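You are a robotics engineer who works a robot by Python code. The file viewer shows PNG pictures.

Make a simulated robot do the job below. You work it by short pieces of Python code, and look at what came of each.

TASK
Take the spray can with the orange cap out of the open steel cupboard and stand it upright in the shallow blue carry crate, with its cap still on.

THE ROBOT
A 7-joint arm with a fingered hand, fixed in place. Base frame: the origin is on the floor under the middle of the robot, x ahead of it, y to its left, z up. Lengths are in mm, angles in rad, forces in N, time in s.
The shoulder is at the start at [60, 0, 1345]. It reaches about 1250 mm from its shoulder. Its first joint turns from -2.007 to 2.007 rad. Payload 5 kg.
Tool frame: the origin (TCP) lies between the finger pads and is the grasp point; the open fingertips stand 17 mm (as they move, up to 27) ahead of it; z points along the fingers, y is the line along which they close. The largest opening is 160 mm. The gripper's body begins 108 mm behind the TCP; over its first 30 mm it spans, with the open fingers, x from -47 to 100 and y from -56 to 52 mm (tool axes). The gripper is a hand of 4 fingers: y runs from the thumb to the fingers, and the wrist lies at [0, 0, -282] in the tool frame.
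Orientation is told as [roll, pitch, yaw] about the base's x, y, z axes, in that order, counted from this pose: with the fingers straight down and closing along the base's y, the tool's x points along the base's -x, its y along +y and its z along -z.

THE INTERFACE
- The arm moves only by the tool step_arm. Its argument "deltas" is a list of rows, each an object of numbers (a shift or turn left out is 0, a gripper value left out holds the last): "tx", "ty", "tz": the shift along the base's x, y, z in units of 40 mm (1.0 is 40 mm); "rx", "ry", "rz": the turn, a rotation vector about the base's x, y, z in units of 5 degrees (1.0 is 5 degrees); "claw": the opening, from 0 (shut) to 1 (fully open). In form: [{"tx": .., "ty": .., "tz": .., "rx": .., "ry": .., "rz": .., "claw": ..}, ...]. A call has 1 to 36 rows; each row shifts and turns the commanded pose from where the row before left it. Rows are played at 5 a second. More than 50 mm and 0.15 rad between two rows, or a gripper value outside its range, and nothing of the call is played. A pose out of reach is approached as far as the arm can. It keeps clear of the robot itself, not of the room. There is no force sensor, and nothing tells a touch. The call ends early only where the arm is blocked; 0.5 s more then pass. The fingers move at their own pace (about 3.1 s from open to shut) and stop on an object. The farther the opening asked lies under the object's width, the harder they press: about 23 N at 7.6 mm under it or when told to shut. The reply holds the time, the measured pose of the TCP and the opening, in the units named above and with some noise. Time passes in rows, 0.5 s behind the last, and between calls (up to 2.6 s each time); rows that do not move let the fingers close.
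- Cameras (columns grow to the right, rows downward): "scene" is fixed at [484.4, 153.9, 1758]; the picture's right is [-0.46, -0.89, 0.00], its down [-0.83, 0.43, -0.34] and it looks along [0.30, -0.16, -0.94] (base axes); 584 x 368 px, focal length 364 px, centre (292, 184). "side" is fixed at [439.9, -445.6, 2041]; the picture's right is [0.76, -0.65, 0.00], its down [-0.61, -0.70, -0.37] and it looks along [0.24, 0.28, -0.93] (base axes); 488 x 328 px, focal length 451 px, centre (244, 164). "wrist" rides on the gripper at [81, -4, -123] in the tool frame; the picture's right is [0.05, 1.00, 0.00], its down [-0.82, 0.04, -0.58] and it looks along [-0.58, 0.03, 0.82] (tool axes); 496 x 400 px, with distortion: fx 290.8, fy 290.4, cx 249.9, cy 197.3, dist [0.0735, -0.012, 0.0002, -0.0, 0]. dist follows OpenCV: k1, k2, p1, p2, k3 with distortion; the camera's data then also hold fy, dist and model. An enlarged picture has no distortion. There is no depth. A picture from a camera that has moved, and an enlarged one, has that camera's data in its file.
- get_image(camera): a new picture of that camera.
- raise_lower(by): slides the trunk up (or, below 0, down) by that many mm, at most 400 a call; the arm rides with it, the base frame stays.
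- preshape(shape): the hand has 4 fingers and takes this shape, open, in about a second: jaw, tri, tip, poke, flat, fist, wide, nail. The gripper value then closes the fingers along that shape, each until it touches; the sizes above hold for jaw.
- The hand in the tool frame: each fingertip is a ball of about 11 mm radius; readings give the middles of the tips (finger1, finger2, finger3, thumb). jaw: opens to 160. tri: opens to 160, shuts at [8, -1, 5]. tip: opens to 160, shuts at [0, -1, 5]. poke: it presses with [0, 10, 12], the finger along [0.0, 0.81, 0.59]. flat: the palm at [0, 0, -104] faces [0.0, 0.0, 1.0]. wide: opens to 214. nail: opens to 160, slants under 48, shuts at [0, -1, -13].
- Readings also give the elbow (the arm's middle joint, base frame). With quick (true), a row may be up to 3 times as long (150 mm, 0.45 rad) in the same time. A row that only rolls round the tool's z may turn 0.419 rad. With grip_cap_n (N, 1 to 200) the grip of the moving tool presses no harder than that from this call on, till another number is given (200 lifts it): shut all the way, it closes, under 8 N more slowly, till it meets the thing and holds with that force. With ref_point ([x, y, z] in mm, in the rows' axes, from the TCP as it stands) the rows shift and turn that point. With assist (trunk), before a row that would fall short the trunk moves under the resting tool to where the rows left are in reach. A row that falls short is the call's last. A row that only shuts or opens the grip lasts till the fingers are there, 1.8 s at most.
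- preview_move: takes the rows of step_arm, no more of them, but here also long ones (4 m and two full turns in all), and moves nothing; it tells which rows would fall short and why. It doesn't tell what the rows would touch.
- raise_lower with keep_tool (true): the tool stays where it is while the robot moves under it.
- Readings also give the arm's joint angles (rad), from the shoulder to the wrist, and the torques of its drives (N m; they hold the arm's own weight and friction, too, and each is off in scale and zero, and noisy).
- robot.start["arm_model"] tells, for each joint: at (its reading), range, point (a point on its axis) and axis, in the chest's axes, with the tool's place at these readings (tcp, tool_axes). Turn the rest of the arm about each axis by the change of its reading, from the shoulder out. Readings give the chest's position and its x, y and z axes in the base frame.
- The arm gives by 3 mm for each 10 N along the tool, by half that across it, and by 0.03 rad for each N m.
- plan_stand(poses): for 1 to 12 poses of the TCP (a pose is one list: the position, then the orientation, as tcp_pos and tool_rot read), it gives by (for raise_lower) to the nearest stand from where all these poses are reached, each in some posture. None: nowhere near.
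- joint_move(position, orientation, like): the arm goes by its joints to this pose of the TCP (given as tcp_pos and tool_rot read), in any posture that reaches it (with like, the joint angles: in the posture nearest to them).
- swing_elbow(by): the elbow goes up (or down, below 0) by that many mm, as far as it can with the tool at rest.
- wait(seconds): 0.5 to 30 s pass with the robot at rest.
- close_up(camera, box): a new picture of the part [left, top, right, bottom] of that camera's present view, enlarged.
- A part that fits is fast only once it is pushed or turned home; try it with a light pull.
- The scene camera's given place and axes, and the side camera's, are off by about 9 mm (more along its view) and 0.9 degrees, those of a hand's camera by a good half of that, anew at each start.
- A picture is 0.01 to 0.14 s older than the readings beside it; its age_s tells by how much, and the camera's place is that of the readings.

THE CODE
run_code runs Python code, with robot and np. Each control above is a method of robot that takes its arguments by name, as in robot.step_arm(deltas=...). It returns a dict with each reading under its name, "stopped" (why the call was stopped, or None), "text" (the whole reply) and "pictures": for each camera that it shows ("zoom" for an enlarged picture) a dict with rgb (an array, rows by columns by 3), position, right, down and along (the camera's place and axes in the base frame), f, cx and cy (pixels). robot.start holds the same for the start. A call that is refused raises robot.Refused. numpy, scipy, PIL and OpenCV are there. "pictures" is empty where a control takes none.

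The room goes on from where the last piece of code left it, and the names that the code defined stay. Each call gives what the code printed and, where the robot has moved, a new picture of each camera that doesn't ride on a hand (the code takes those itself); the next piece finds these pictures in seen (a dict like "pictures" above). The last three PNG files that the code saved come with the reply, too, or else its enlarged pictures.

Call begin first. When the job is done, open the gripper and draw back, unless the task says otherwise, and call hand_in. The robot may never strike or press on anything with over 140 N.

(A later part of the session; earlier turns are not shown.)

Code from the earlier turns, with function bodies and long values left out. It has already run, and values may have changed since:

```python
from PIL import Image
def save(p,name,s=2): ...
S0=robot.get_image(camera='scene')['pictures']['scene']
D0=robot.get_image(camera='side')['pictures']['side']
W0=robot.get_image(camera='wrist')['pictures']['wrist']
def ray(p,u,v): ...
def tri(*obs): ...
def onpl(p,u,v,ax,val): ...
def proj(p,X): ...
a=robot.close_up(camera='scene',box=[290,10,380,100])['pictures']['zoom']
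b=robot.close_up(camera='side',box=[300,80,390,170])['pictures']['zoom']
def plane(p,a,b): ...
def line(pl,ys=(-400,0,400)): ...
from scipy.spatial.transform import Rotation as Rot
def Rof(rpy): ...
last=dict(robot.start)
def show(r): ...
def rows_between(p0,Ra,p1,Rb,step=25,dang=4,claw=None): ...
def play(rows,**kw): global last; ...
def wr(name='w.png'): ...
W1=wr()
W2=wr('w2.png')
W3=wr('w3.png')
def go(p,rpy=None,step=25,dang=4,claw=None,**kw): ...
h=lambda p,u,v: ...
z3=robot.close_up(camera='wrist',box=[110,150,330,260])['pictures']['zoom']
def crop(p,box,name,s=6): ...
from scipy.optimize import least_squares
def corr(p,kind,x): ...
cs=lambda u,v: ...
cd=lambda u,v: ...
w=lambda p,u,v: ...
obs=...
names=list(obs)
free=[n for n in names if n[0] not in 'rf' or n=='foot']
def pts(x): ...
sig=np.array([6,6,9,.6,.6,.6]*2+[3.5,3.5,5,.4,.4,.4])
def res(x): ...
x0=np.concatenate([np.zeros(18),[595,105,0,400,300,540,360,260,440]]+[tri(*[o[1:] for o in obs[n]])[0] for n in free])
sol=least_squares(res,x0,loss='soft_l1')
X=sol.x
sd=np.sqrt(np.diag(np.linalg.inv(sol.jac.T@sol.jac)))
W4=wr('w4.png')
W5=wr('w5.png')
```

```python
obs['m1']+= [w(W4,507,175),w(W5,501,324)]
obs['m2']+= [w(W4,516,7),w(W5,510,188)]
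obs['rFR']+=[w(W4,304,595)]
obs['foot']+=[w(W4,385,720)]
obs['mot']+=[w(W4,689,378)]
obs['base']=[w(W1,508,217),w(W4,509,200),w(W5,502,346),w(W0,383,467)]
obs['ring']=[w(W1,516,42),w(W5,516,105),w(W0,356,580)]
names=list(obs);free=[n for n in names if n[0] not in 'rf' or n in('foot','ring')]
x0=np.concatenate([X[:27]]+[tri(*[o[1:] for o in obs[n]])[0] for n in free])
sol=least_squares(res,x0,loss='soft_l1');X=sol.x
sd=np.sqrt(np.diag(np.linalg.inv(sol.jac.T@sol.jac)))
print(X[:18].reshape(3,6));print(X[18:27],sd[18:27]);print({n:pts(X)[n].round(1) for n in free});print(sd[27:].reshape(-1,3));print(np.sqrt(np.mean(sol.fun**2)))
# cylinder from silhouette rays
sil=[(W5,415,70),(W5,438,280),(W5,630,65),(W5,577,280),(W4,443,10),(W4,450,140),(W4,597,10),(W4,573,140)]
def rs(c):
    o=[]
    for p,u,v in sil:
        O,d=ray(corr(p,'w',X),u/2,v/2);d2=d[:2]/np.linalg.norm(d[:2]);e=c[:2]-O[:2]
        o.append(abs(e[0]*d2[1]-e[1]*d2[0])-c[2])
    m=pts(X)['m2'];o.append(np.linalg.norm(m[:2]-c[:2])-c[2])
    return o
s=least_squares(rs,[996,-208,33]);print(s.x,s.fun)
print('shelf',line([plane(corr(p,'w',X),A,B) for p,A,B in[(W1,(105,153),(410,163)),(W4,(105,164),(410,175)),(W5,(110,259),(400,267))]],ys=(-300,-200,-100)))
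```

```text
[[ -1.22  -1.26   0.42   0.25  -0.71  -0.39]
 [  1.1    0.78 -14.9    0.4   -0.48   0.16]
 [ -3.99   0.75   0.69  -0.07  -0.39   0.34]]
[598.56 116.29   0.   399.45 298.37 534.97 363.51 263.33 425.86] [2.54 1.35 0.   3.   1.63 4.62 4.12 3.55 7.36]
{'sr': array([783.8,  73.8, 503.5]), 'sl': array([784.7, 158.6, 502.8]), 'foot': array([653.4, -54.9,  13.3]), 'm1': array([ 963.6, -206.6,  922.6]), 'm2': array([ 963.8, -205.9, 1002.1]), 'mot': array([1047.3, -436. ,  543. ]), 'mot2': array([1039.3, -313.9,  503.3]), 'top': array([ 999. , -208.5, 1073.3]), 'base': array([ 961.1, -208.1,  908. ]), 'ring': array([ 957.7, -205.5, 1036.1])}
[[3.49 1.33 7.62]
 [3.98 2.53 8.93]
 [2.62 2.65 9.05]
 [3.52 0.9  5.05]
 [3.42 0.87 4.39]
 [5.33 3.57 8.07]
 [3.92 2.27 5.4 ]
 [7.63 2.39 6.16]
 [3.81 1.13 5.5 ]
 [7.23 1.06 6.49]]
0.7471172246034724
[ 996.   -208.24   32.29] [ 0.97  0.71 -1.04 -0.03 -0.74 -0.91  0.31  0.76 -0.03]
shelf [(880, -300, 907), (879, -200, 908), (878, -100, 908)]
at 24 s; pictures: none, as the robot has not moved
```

```python
r=play([dict(claw=65/160)]+[{}]*3);print(r['fingertips'])
r=play([dict(claw=115/160)]+[{}]*2);print(r['fingertips'])
```

```text
time_s 26.5; stopped None; tcp_pos [895.2, -209.9, 1009.8]; tool_rot [0.001, 1.052, -3.14]; gripper_width 63.2; joint angles [1.028, 1.023, 0.939, 1.904, 0.199, -0.468, 0.552]; joint torques [-0.98, -33.46, 22.49, -4.31, -0.9, -0.8, -0.03]; elbow [318.0, -358.8, 1435.9]; chest position [-0.9, 0.5, 1196.5]; 
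[[29.8, 42.6, 5.6], [1.0, 42.9, 6.5], [-29.9, 43.1, 6.3], [-0.2, -43.6, 4.0]]
time_s 28.4; stopped None; tcp_pos [895.2, -209.8, 1009.8]; tool_rot [0.001, 1.052, -3.14]; gripper_width 113.1; joint angles [1.028, 1.023, 0.939, 1.904, 0.199, -0.468, 0.552]; joint torques [-1.18, -32.82, 22.49, -4.61, -1.0, -0.85, -0.07]; elbow [318.0, -358.8, 1435.9]; chest position [-0.9, 0.5, 1196.5]; 
[[30.0, 67.6, 6.7], [-0.4, 66.5, 5.8], [-29.6, 66.9, 6.0], [0.6, -70.2, 3.6]]
at 28 s; pictures: scene, side
```

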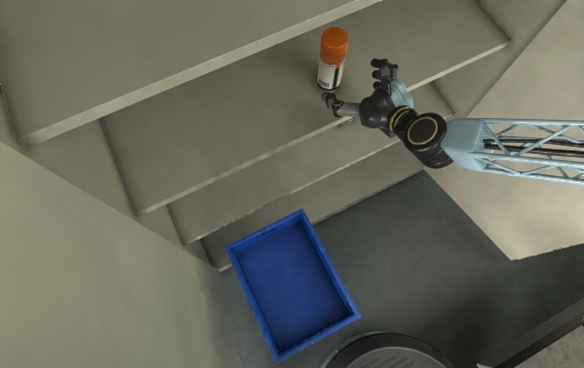

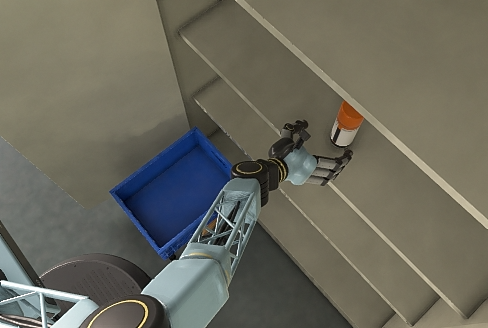

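```python
go([945,-208,997],step=12)
go([994,-208,995],step=10)
W6=wr('w6.png')
za=robot.close_up(camera='scene',box=[280,5,420,120])['pictures']['zoom'];save(za,'za.png',1)
zb=robot.close_up(camera='side',box=[280,70,400,180])['pictures']['zoom'];save(zb,'zb.png',1)
```

```text
time_s 29.9; stopped None; tcp_pos [945.0, -205.8, 997.3]; tool_rot [-0.008, 1.046, 3.136]; gripper_width 113.1; joint angles [0.929, 1.059, 0.888, 1.766, 0.241, -0.412, 0.536]; joint torques [-1.73, -35.8, 21.44, -4.68, -0.77, -0.71, -0.06]; elbow [354.3, -338.6, 1412.8]; chest position [-1.2, 0.5, 1196.5]; 
time_s 31.3; stopped None; tcp_pos [994.2, -208.2, 995.8]; tool_rot [0.005, 1.042, -3.131]; gripper_width 113.1; joint angles [0.836, 1.079, 0.827, 1.621, 0.291, -0.339, 0.517]; joint torques [-1.61, -38.66, 21.29, -5.69, -0.6, -0.8, -0.01]; elbow [390.3, -315.8, 1405.2]; chest position [-1.1, 0.6, 1196.5];
at 31 s; pictures: scene, side, w6.png, za.png, zb.png
```

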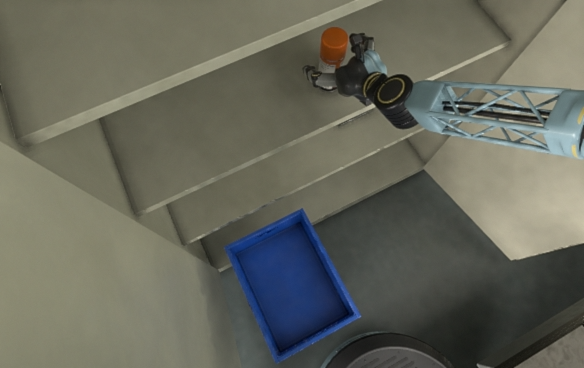

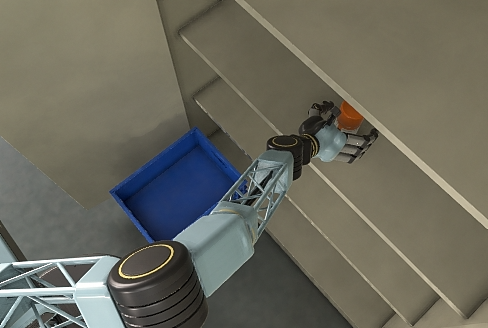

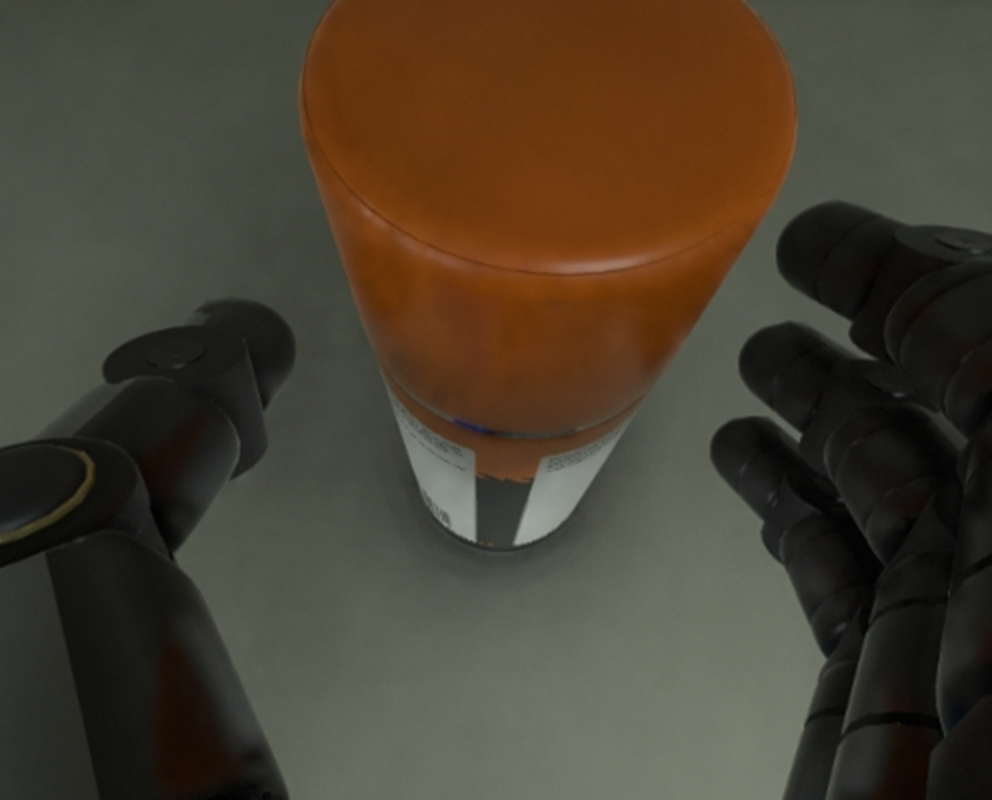

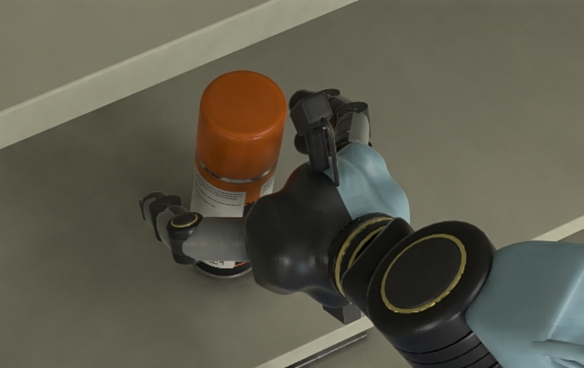

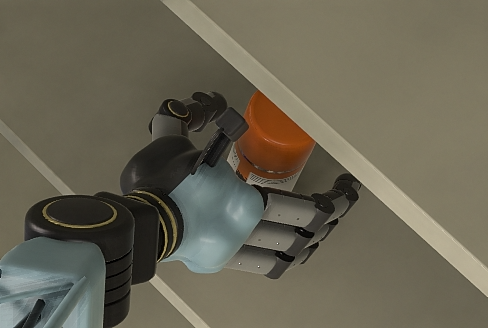

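```python
q=corr(W6,'w',X)
print(proj(q,pts(X)['m2'])*2,proj(q,pts(X)['m1'])*2,proj(q,pts(X)['base'])*2)
print(tri((corr(W6,'w',X),503/2,479/2),(corr(W5,'w',X),255,94),(corr(W4,'w',X),258,3.5)))
sil=[(W5,415,70),(W5,438,280),(W5,630,65),(W5,577,280),(W6,385,380),(W6,420,490),(W6,645,400),(W6,580,505)]
s=least_squares(rs,[996,-208,33]);print(s.x,s.fun)
```

```text
[501.3  489.37] [493.5  551.34] [496.18 565.32]
(array([ 966.7, -206.1,  999.8]), [0.3, 0.8, 0.5])
[ 996.44 -208.09   32.12] [ 1.07  0.81 -0.63  0.39 -1.16 -1.09 -0.55  0.6   0.57]
at 31 s; pictures: none, as the robot has not moved
```

```python
play([dict(claw=78/160),{}])
r=play([dict(claw=0.0),{},{},{}]);print(r['fingertips'])
W7=wr('w7.png');grasp=dict(r)
za=robot.close_up(camera='scene',box=[280,5,420,120])['pictures']['zoom'];save(za,'za.png',1)
zb=robot.close_up(camera='side',box=[280,70,400,180])['pictures']['zoom'];save(zb,'zb.png',1)
```

```text
time_s 32.8; stopped None; tcp_pos [994.7, -207.9, 995.7]; tool_rot [0.006, 1.04, -3.132]; gripper_width 78.4; joint angles [0.834, 1.079, 0.827, 1.621, 0.291, -0.34, 0.518]; joint torques [-1.35, -37.93, 21.6, -5.84, -0.75, -0.81, -0.03]; elbow [390.3, -315.8, 1405.2]; chest position [-0.9, 0.6, 1196.5]; 
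time_s 34.6; stopped None; tcp_pos [994.7, -207.7, 995.6]; tool_rot [0.008, 1.04, -3.133]; gripper_width 57.6; joint angles [0.833, 1.077, 0.826, 1.621, 0.293, -0.34, 0.517]; joint torques [-1.31, -37.97, 21.39, -5.65, -0.57, -0.78, 0.06]; elbow [386.5, -314.2, 1406.8]; chest position [-0.8, 0.6, 1196.5]; 
[[30.3, 34.5, 6.9], [0.0, 39.4, 5.9], [-30.1, 36.5, 6.6], [0.2, -44.3, 3.1]]
at 35 s; pictures: scene, side, w7.png, za.png, zb.png
```

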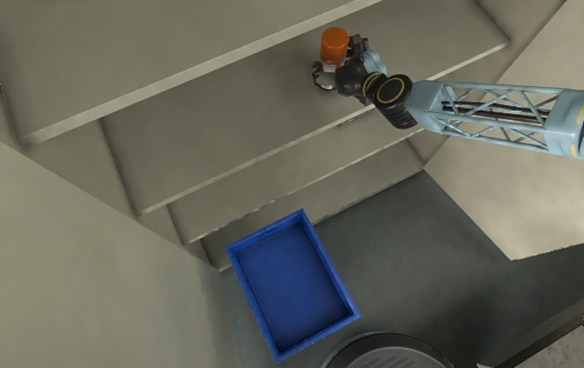

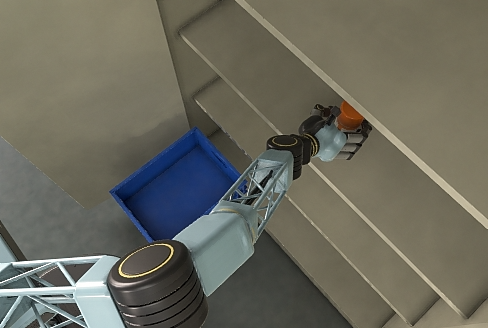

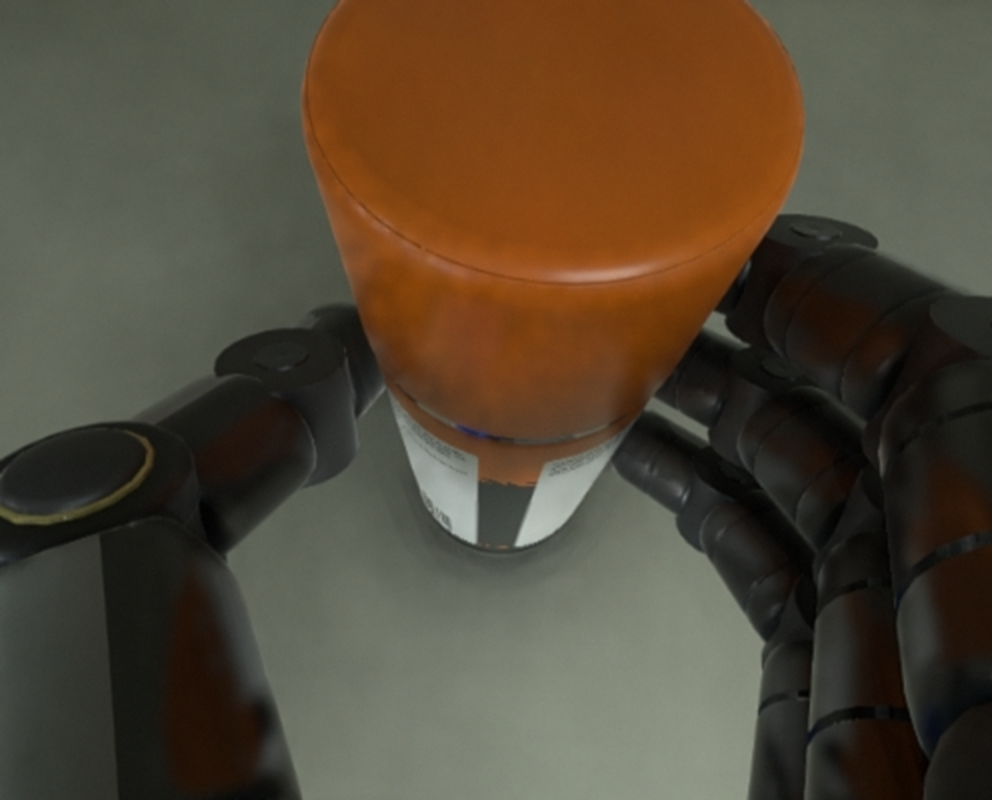

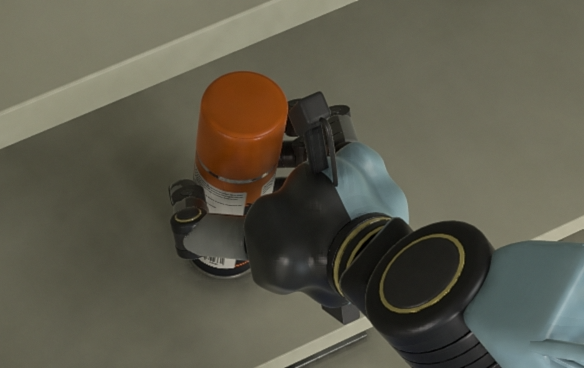

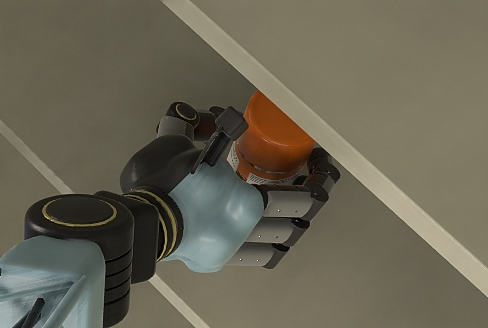

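```python
r=play([dict(tz=5/40)]*5+[{}]*2);print(r['fingertips'])
W8=wr('w8.png')
```

```text
time_s 36.1; stopped None; tcp_pos [994.6, -207.8, 1021.6]; tool_rot [0.004, 1.039, -3.133]; gripper_width 57.6; joint angles [0.829, 1.031, 0.817, 1.627, 0.325, -0.316, 0.522]; joint torques [-1.77, -39.05, 22.84, -6.93, -0.98, -1.0, -0.1]; elbow [380.5, -305.4, 1425.1]; chest position [-0.6, 0.5, 1196.4]; 
[[30.0, 33.9, 6.6], [0.0, 39.4, 5.9], [-30.1, 36.5, 6.6], [0.2, -44.3, 3.1]]
at 36 s; pictures: scene, side, w8.png
```

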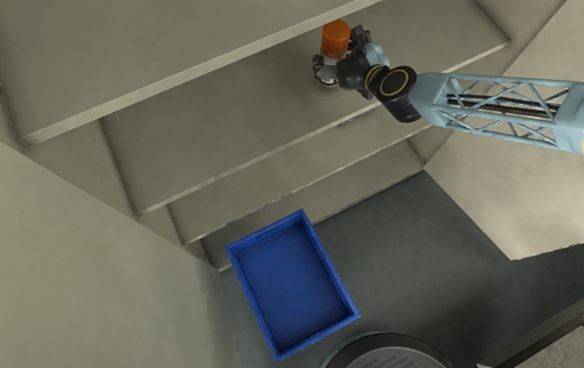

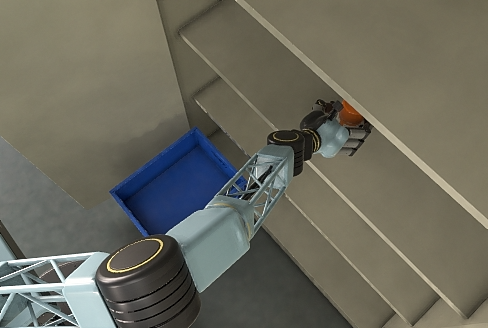

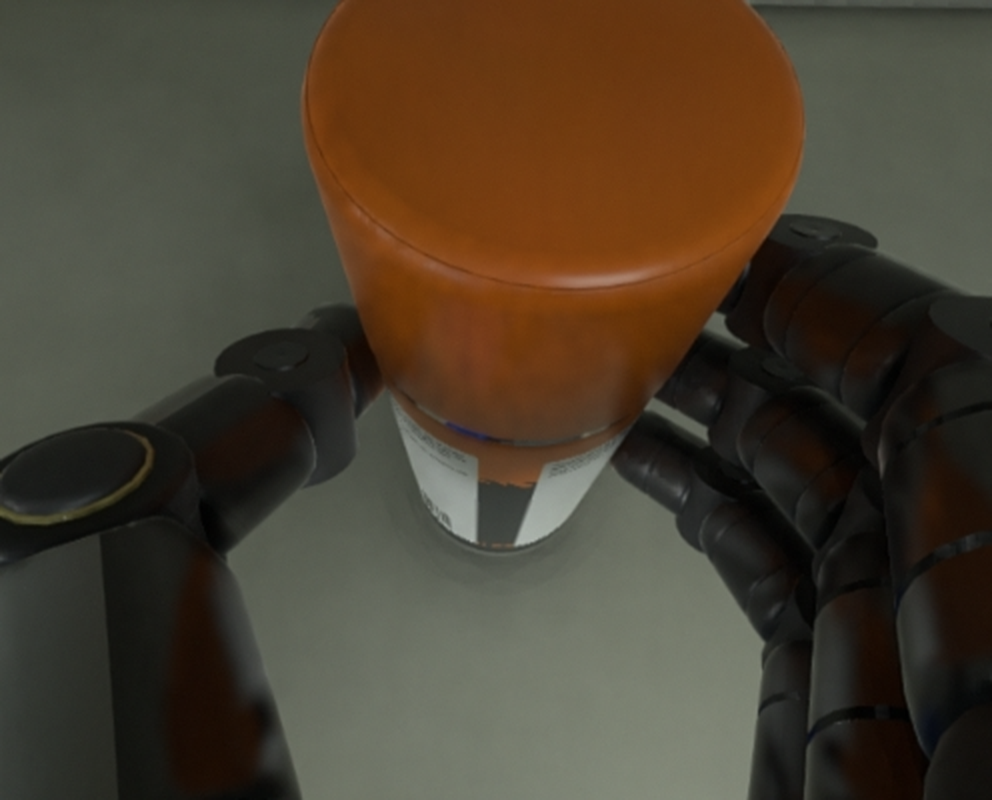

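```python
go([760,-208,1025],step=18)
def prev(ps):
    rows=[];p=np.array(last['tcp_pos'])
    for q in ps:
        d=(np.array(q)-p)/40;rows.append(dict(tx=float(d[0]),ty=float(d[1]),tz=float(d[2])));p=np.array(q)
    print(robot.preview_move(deltas=rows)['text'])
prev([[720,0,900],[630,117,720],[630,117,600],[630,117,500]])
W9=wr('w9.png')
```

```text
time_s 39.4; stopped None; tcp_pos [760.2, -208.0, 1024.4]; tool_rot [0.005, 1.053, -3.139]; gripper_width 57.6; joint angles [1.274, 0.953, 1.044, 2.231, 0.106, -0.586, 0.586]; joint torques [-0.92, -28.32, 23.33, -3.93, -1.44, -1.16, -0.06]; elbow [218.8, -391.1, 1465.3]; chest position [0.4, -0.6, 1195.7]; 
every row is in reach
fingertips at the last pose, as now bent (base frame): [[649.0, 82.0, 522.0], [634.0, 77.0, 496.0], [619.0, 79.0, 470.0], [633.0, 160.0, 497.0]]
at 39 s; pictures: scene, side, w9.png
```

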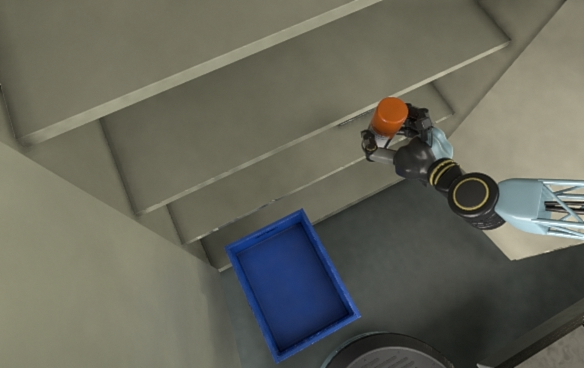

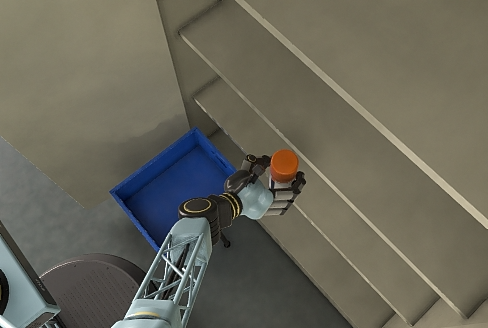

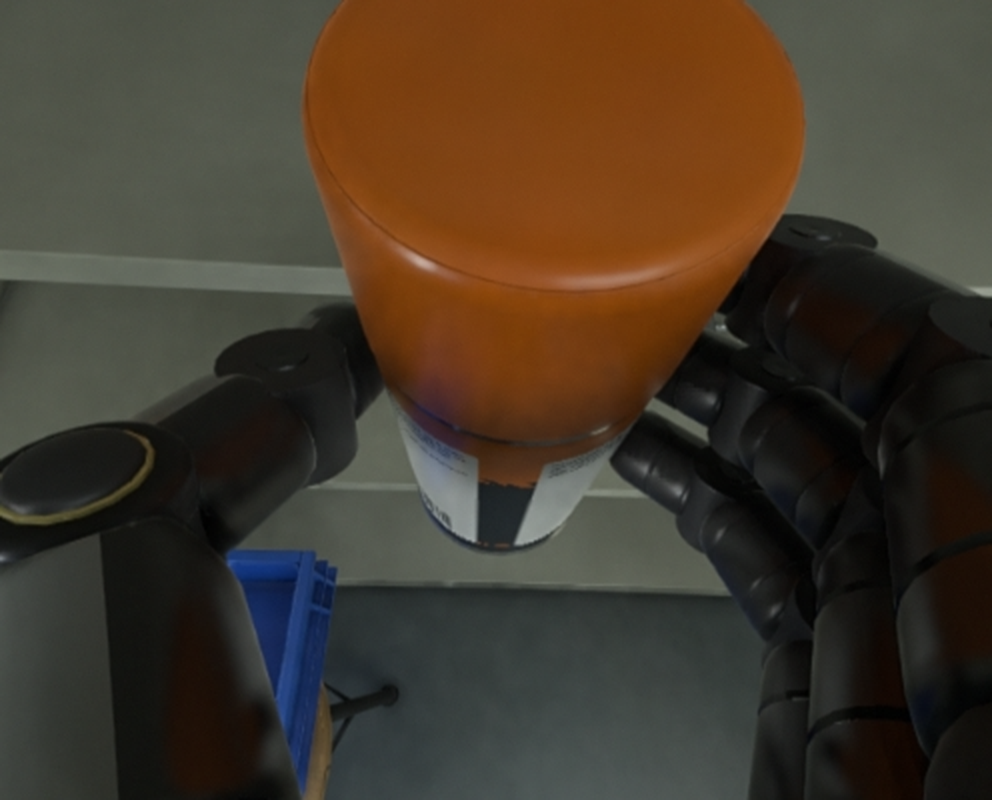

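```python
go([720,0,900],step=20)
go([630,117,720],step=20)
W10=wr('w10.png')
go([630,117,620],step=15)
W11=wr('w11.png')
```

```text
time_s 42.4; stopped None; tcp_pos [718.6, 0.8, 899.8]; tool_rot [-0.001, 1.048, 3.139]; gripper_width 57.6; joint angles [0.869, 1.227, 0.929, 2.368, 0.145, -1.173, 0.586]; joint torques [-1.22, -30.68, 23.41, 0.79, -2.51, -1.06, -0.12]; elbow [394.2, -343.0, 1340.8]; chest position [-0.1, -0.5, 1195.7]; 
time_s 45.3; stopped None; tcp_pos [630.4, 115.7, 719.8]; tool_rot [-0.001, 1.048, 3.139]; gripper_width 57.6; joint angles [0.599, 1.655, 0.726, 2.279, -0.073, -1.569, 0.632]; joint torques [-1.13, -29.14, 20.93, 4.89, -2.84, -1.19, 0.1]; elbow [484.3, -255.4, 1120.7]; chest position [0.2, 0.9, 1192.8]; 
time_s 47.1; stopped None; tcp_pos [630.3, 117.1, 618.4]; tool_rot [-0.003, 1.047, 3.136]; gripper_width 57.6; joint angles [0.555, 1.792, 0.625, 2.094, -0.182, -1.527, 0.695]; joint torques [-1.43, -28.53, 19.95, 5.94, -2.55, -1.27, -0.13]; elbow [485.4, -230.7, 1046.9]; chest position [0.2, 0.7, 1192.8];
at 47 s; pictures: scene, side, w10.png, w11.png
```

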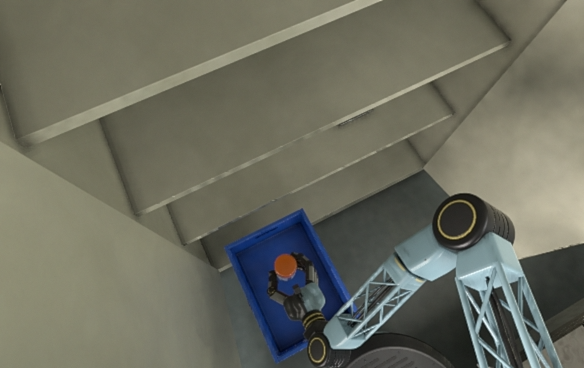

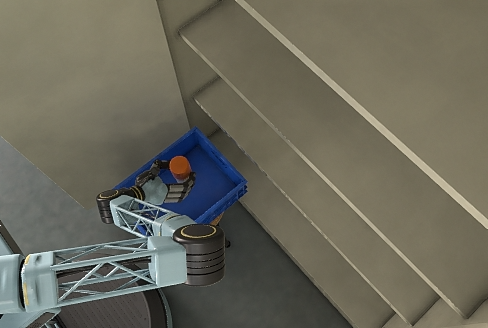

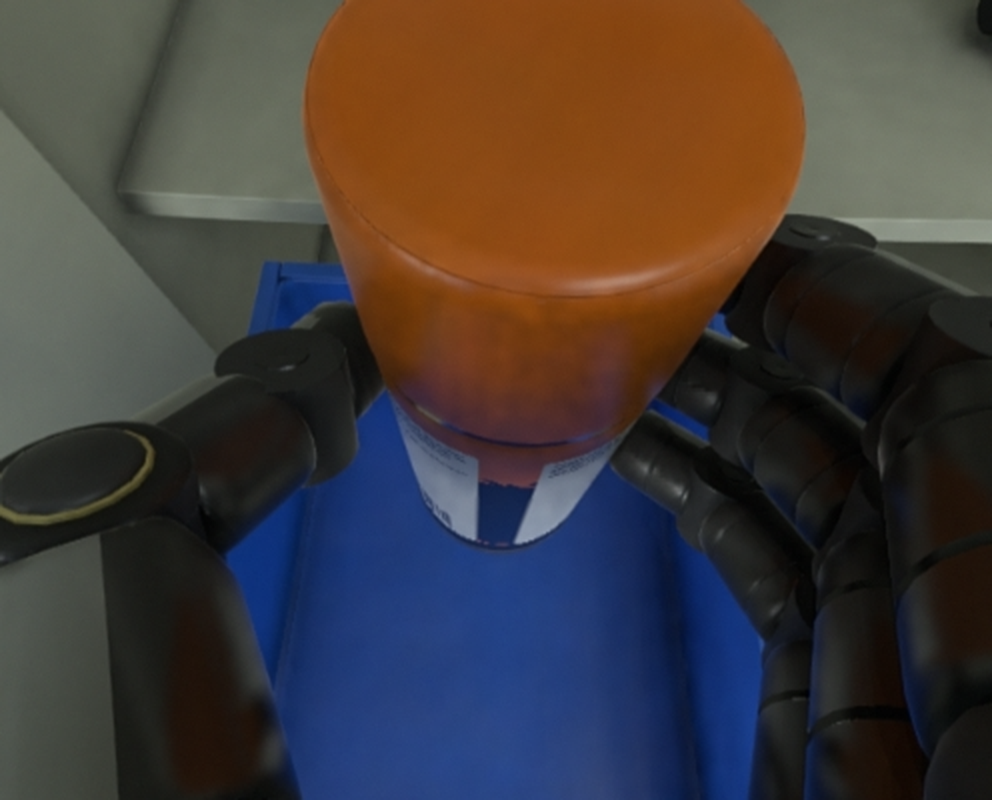

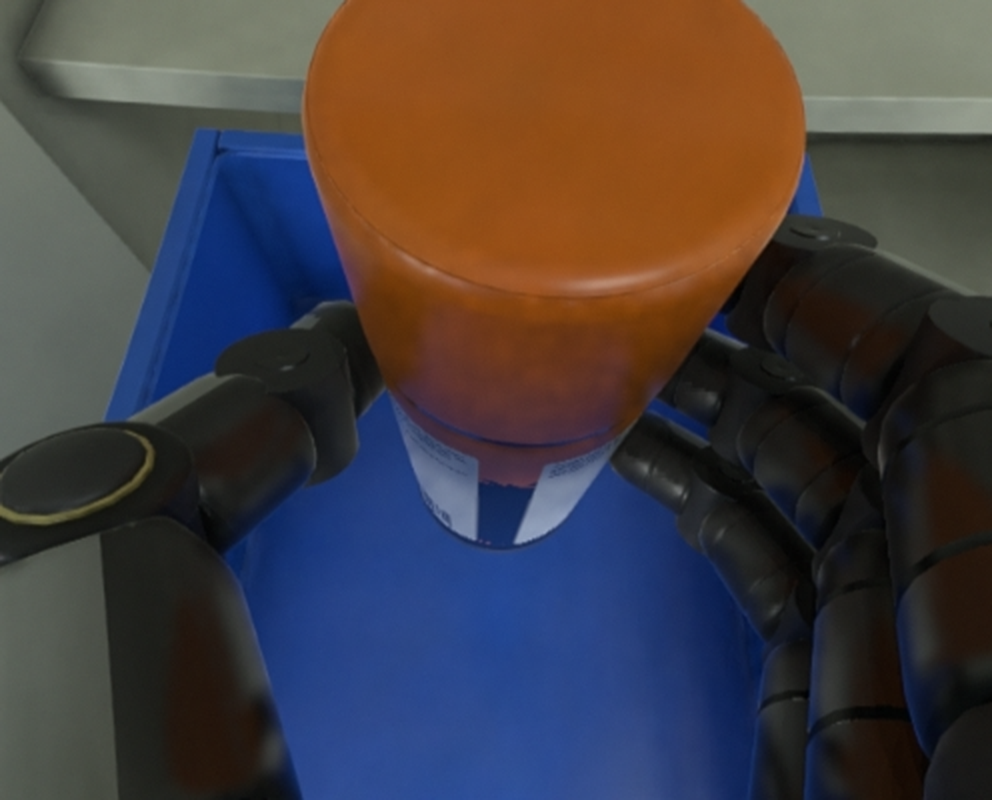

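```python
obs['rFL']+=[w(W10,264,262),w(W11,196,129)]
obs['rFR']+=[w(W9,315,551)]
obs['foot']+=[w(W9,388,694)]
sol=least_squares(res,X,loss='soft_l1');X=sol.x
sd=np.sqrt(np.diag(np.linalg.inv(sol.jac.T@sol.jac)))
print(X[18:27],sd[18:27],pts(X)['base'])
G2=[0.003,1.022,np.pi]
go([630,117,545],G2,step=10)
W12=wr('w12.png')
za=robot.close_up(camera='scene',box=[205,200,375,368])['pictures']['zoom'];save(za,'za.png',2)
zb=robot.close_up(camera='side',box=[90,115,260,270])['pictures']['zoom'];save(zb,'zb.png',2)
```

```text
[598.67 116.68   0.   399.22 298.81 536.53 363.67 263.63 425.5 ] [2.53 1.32 0.   2.94 1.31 4.23 4.07 3.54 7.25] [ 961.22 -208.28  907.93]
time_s 49.1; stopped None; tcp_pos [629.8, 116.0, 544.7]; tool_rot [0.008, 1.018, -3.136]; gripper_width 57.6; joint angles [0.508, 1.874, 0.571, 1.946, -0.197, -1.466, 0.754]; joint torques [-0.42, -27.93, 18.67, 5.08, -2.31, -1.39, 0.03]; elbow [476.3, -207.2, 1012.5]; chest position [0.1, -0.2, 1196.0];
at 49 s; pictures: scene, side, w12.png, za.png, zb.png
```

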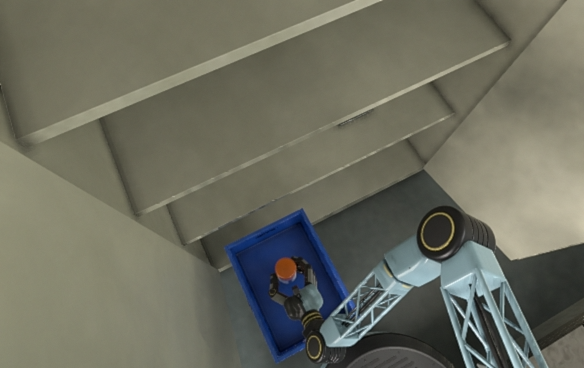

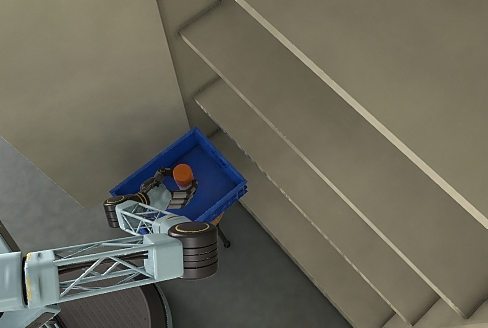

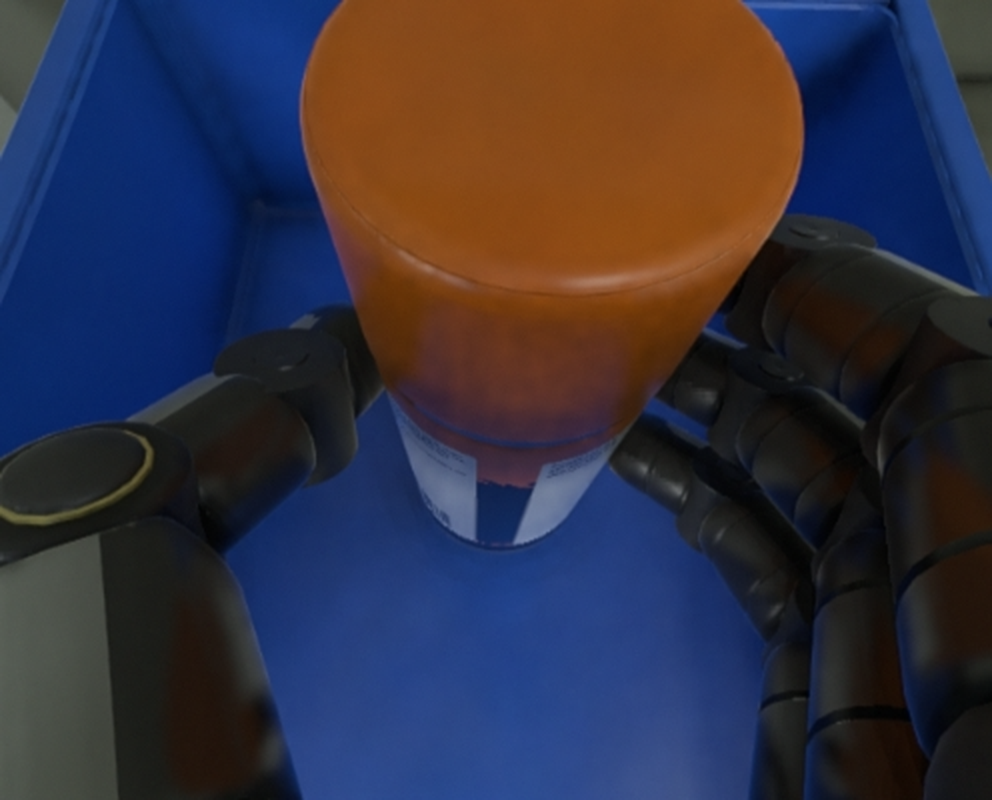

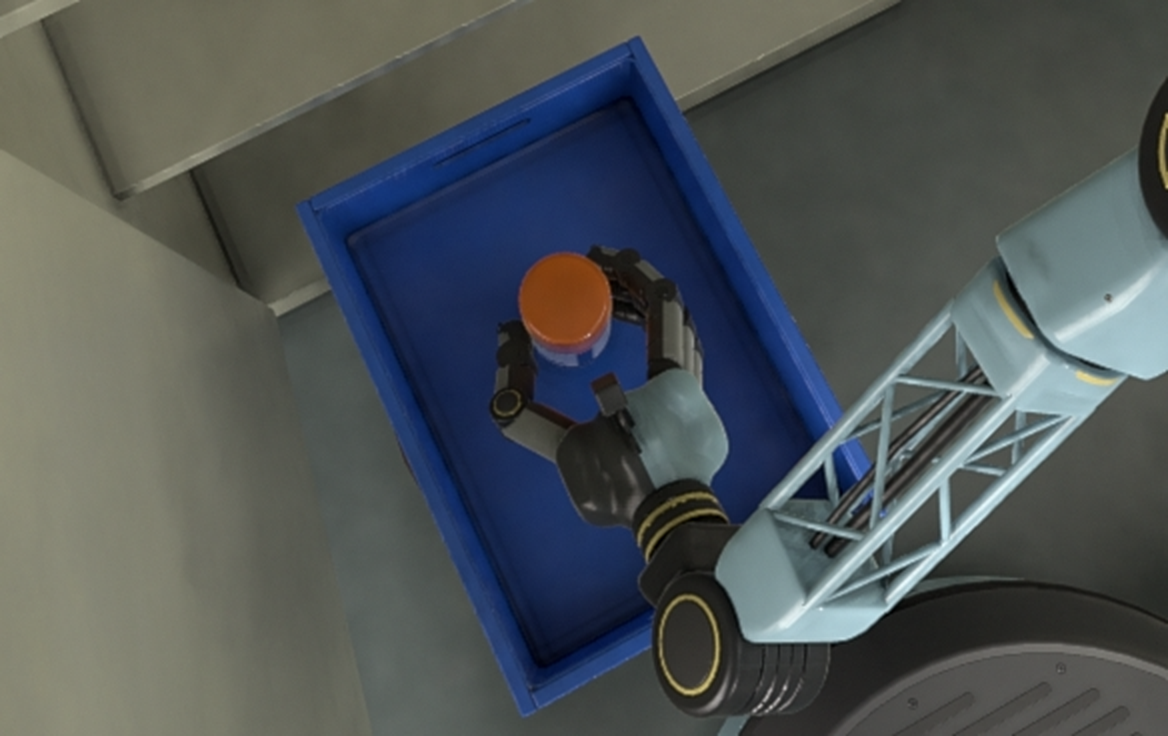

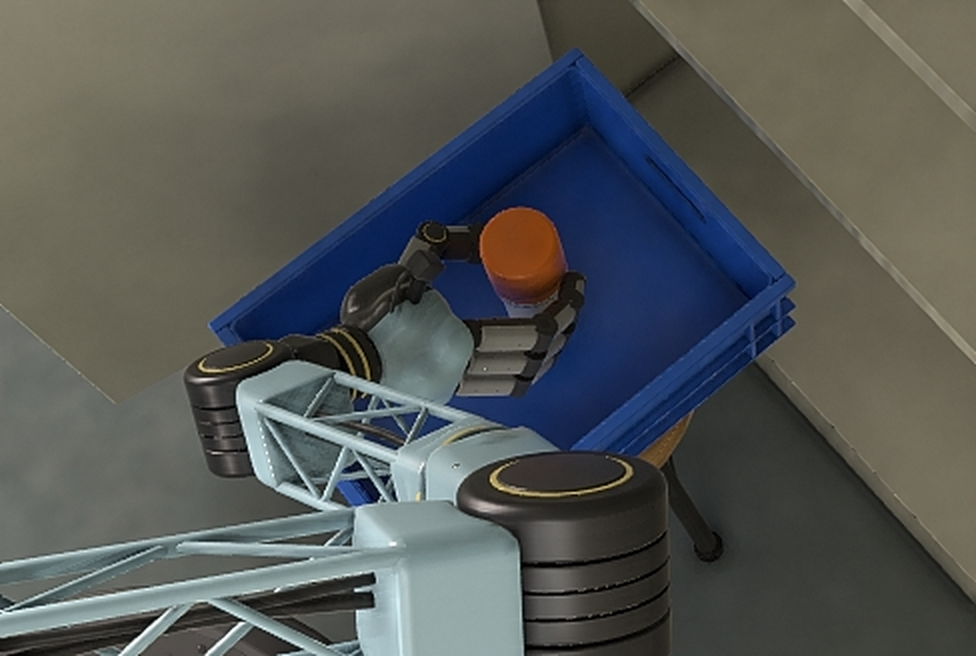

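```python
obs['fFL']+=[w(W12,254,204)]
sol=least_squares(res,X,loss='soft_l1');X=sol.x
sd=np.sqrt(np.diag(np.linalg.inv(sol.jac.T@sol.jac)))
print(X[18:27],sd[18:27],pts(X)['base'])
def capedge(p):
    g=np.asarray(p['rgb']).astype(float)
    m=(g[:110,:,0]-g[:110,:,2])>40
    ys,xs=np.nonzero(m);
    col=g[125:165,275:300].mean((1,2)); 
    return round(xs.mean(),2),round(ys.mean(),2),int(m.sum()),int(np.argmax(col[5:]))+130
def step(dz):
    global last
    last=robot.step_arm(deltas=[dict(tz=dz/40),{}])
    p=robot.get_image(camera='wrist')['pictures']['wrist']
    print(last['tcp_pos'],last['tool_rot'],last['joint torques'],capedge(p),last['stopped'])
    return p
print(capedge(W12))
for dz in(-5,-4,-3,-3):
    p=step(dz)
save(p,'w13.png')
```

```text
[598.91 116.68   0.   398.72 298.94 536.51 365.68 265.07 421.24] [2.51 1.3  0.   2.92 1.31 4.22 3.31 2.31 4.91] [ 961.1  -208.2   908.13]
(np.float64(275.06), np.float64(55.35), 26054, 141)
[629.5, 116.7, 540.5] [0.008, 1.018, -3.136] [-1.4, -27.6, 19.68, 5.2, -2.27, -1.41, 0.02] (np.float64(275.04), np.float64(55.35), 26064, 141) None
[628.0, 117.0, 537.6] [0.008, 1.018, -3.136] [-1.14, -28.87, 19.11, 5.45, -2.25, -1.51, -0.06] (np.float64(275.0), np.float64(55.37), 26098, 141) None
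[629.9, 116.4, 533.6] [0.008, 1.018, -3.136] [-1.01, -29.21, 18.73, 5.08, -2.35, -1.56, -0.03] (np.float64(275.06), np.float64(55.35), 26075, 141) None
[629.8, 117.7, 530.5] [0.008, 1.018, -3.136] [-1.12, -29.24, 19.16, 5.37, -2.44, -1.58, -0.01] (np.float64(275.06), np.float64(55.35), 26070, 141) None
at 52 s; pictures: scene, side, w13.png
```

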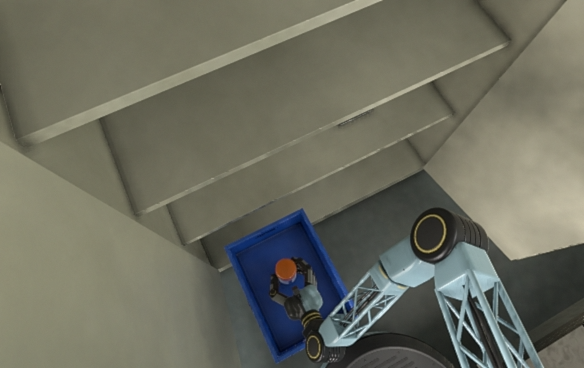

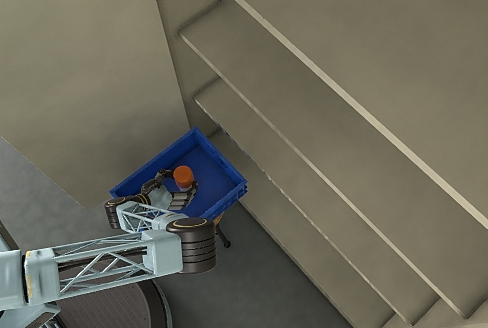

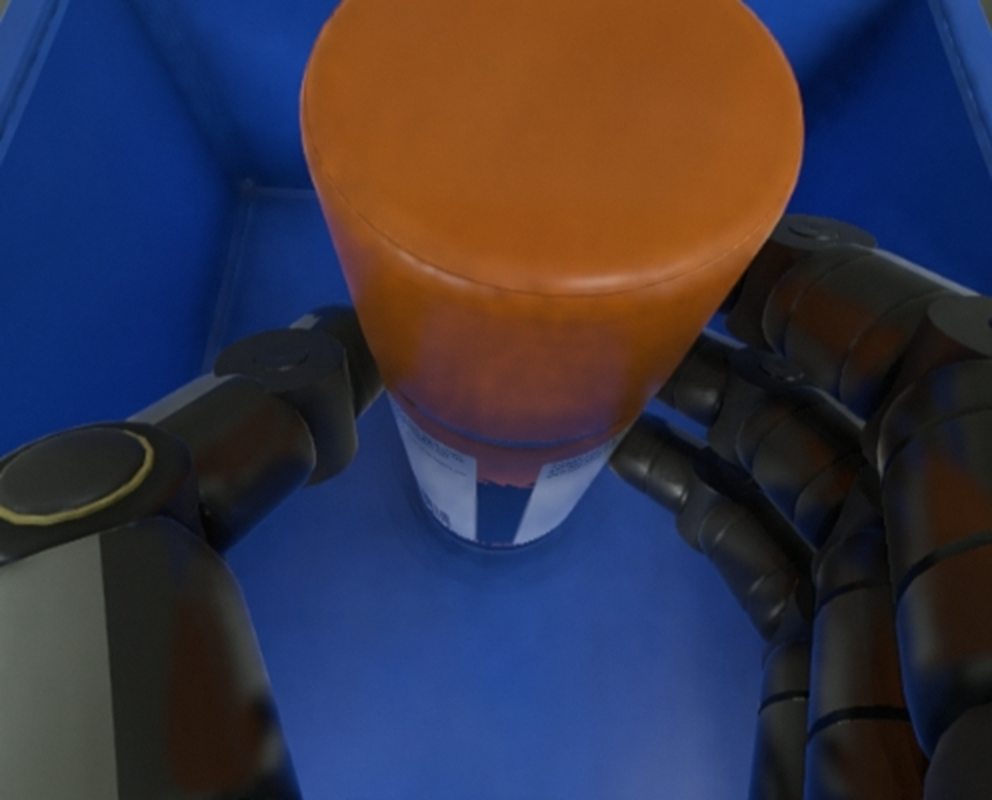

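```python
c0=capedge(p)
for i in range(11):
    p=step(-2.5);c=capedge(p);t=last['joint torques']
    if t[5]>-1.1 or t[4]>-1.85 or abs(c[2]-c0[2])>150 or abs(c[1]-c0[1])>0.25 or abs(c[0]-c0[0])>0.4:
        print('contact');break
save(p,'w13.png')
```

```text
[629.0, 116.9, 526.5] [0.008, 1.018, -3.136] [-1.1, -29.14, 18.09, 5.14, -2.47, -1.6, 0.01] (np.float64(275.04), np.float64(55.35), 26088, 141) None
[629.3, 118.6, 525.3] [0.008, 1.018, -3.136] [-1.14, -28.97, 17.73, 4.74, -2.47, -1.59, 0.05] (np.float64(275.03), np.float64(55.35), 26070, 141) None
[628.1, 116.8, 522.8] [0.008, 1.018, -3.136] [-0.79, -29.42, 18.52, 4.99, -2.14, -1.61, -0.14] (np.float64(275.05), np.float64(55.37), 26075, 141) None
[630.3, 117.0, 519.1] [0.008, 1.018, -3.136] [-1.2, -29.45, 17.89, 4.8, -2.29, -1.67, 0.05] (np.float64(275.02), np.float64(55.37), 26094, 141) None
[628.7, 117.2, 517.0] [0.008, 1.018, -3.136] [-0.76, -28.73, 17.73, 4.63, -2.25, -1.58, -0.03] (np.float64(275.05), np.float64(55.38), 26080, 141) None
[630.1, 116.3, 514.5] [0.008, 1.018, -3.136] [-0.22, -28.87, 17.64, 5.25, -2.28, -1.53, -0.09] (np.float64(275.07), np.float64(55.38), 26087, 141) None
[629.9, 118.3, 512.1] [0.008, 1.018, -3.136] [-1.15, -28.62, 18.34, 4.98, -2.05, -1.68, 0.02] (np.float64(275.07), np.float64(55.36), 26073, 141) None
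[629.5, 117.7, 511.0] [0.009, 1.018, -3.136] [-1.46, -29.17, 16.77, 5.22, -1.78, -1.36, -0.06] (np.float64(274.89), np.float64(55.37), 26084, 141) None
contact
at 56 s; pictures: scene, side, w13.png
```

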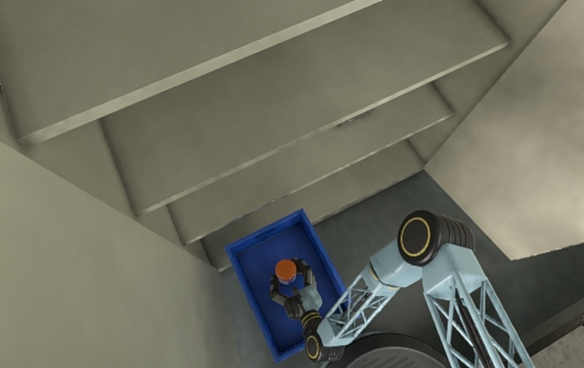

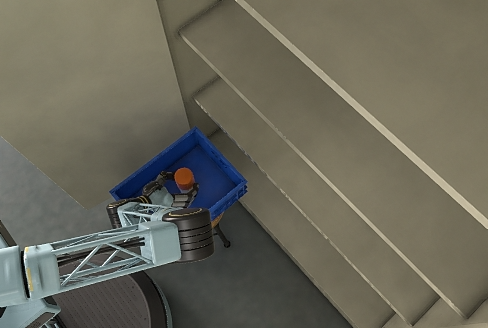

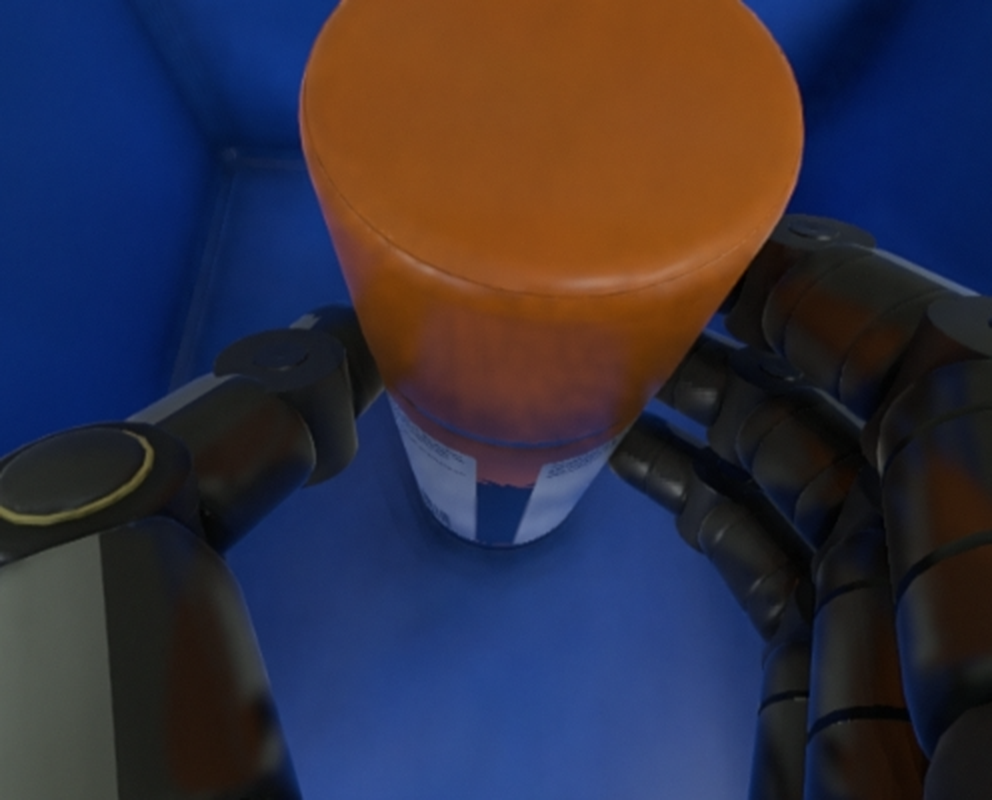

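```python
p=step(-1.5)
p=step(0)
```

```text
[629.5, 117.8, 510.6] [0.009, 1.02, -3.136] [-1.13, -27.36, 15.31, 4.4, -1.09, -0.87, 0.01] (np.float64(274.11), np.float64(55.39), 26236, 142) None
[629.4, 117.8, 510.6] [0.011, 1.02, -3.136] [-0.76, -28.01, 14.61, 4.62, -1.01, -0.81, 0.09] (np.float64(274.17), np.float64(55.38), 26183, 142) None
at 57 s; pictures: scene, side
```

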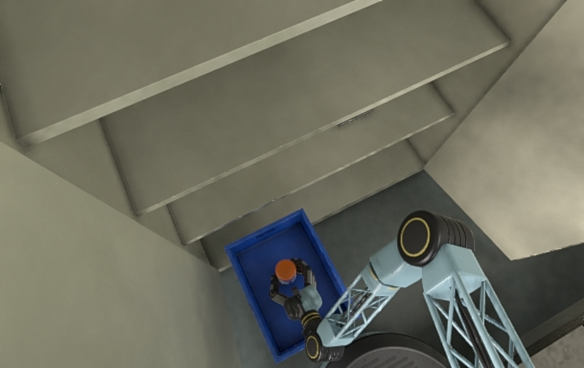

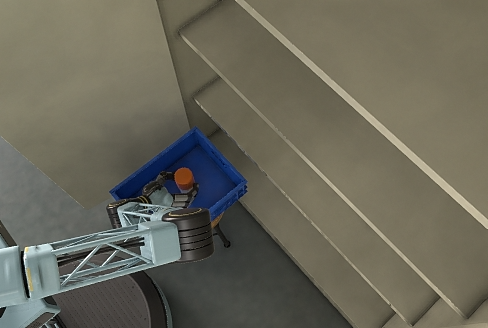

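```python
play([dict(claw=72/160),{},{}])
play([dict(claw=115/160),{},{}])
W14=wr('w14.png')
prev([[600,117,570],[600,117,760],[640,60,860]])
```

```text
time_s 58.7; stopped None; tcp_pos [630.0, 116.4, 508.3]; tool_rot [0.007, 1.019, -3.139]; gripper_width 72.4; joint angles [0.415, 1.883, 0.508, 1.864, -0.171, -1.456, 0.867]; joint torques [-0.55, -28.21, 16.01, 4.98, -1.53, -1.29, 0.01]; elbow [491.3, -167.0, 1005.3]; chest position [0.3, 0.4, 1193.7]; 
time_s 60.5; stopped None; tcp_pos [630.0, 116.4, 508.3]; tool_rot [0.007, 1.019, -3.139]; gripper_width 113.4; joint angles [0.415, 1.883, 0.508, 1.864, -0.171, -1.456, 0.867]; joint torques [-0.9, -28.35, 15.48, 4.84, -1.52, -1.1, -0.08]; elbow [491.3, -167.0, 1005.3]; chest position [0.3, 0.4, 1193.7]; 
every row is in reach
fingertips at the last pose, as now bent (base frame): [[661.0, -7.0, 882.0], [646.0, -7.0, 857.0], [629.0, -7.0, 832.0], [643.0, 131.0, 858.0]]
at 61 s; pictures: scene, side, w14.png
```

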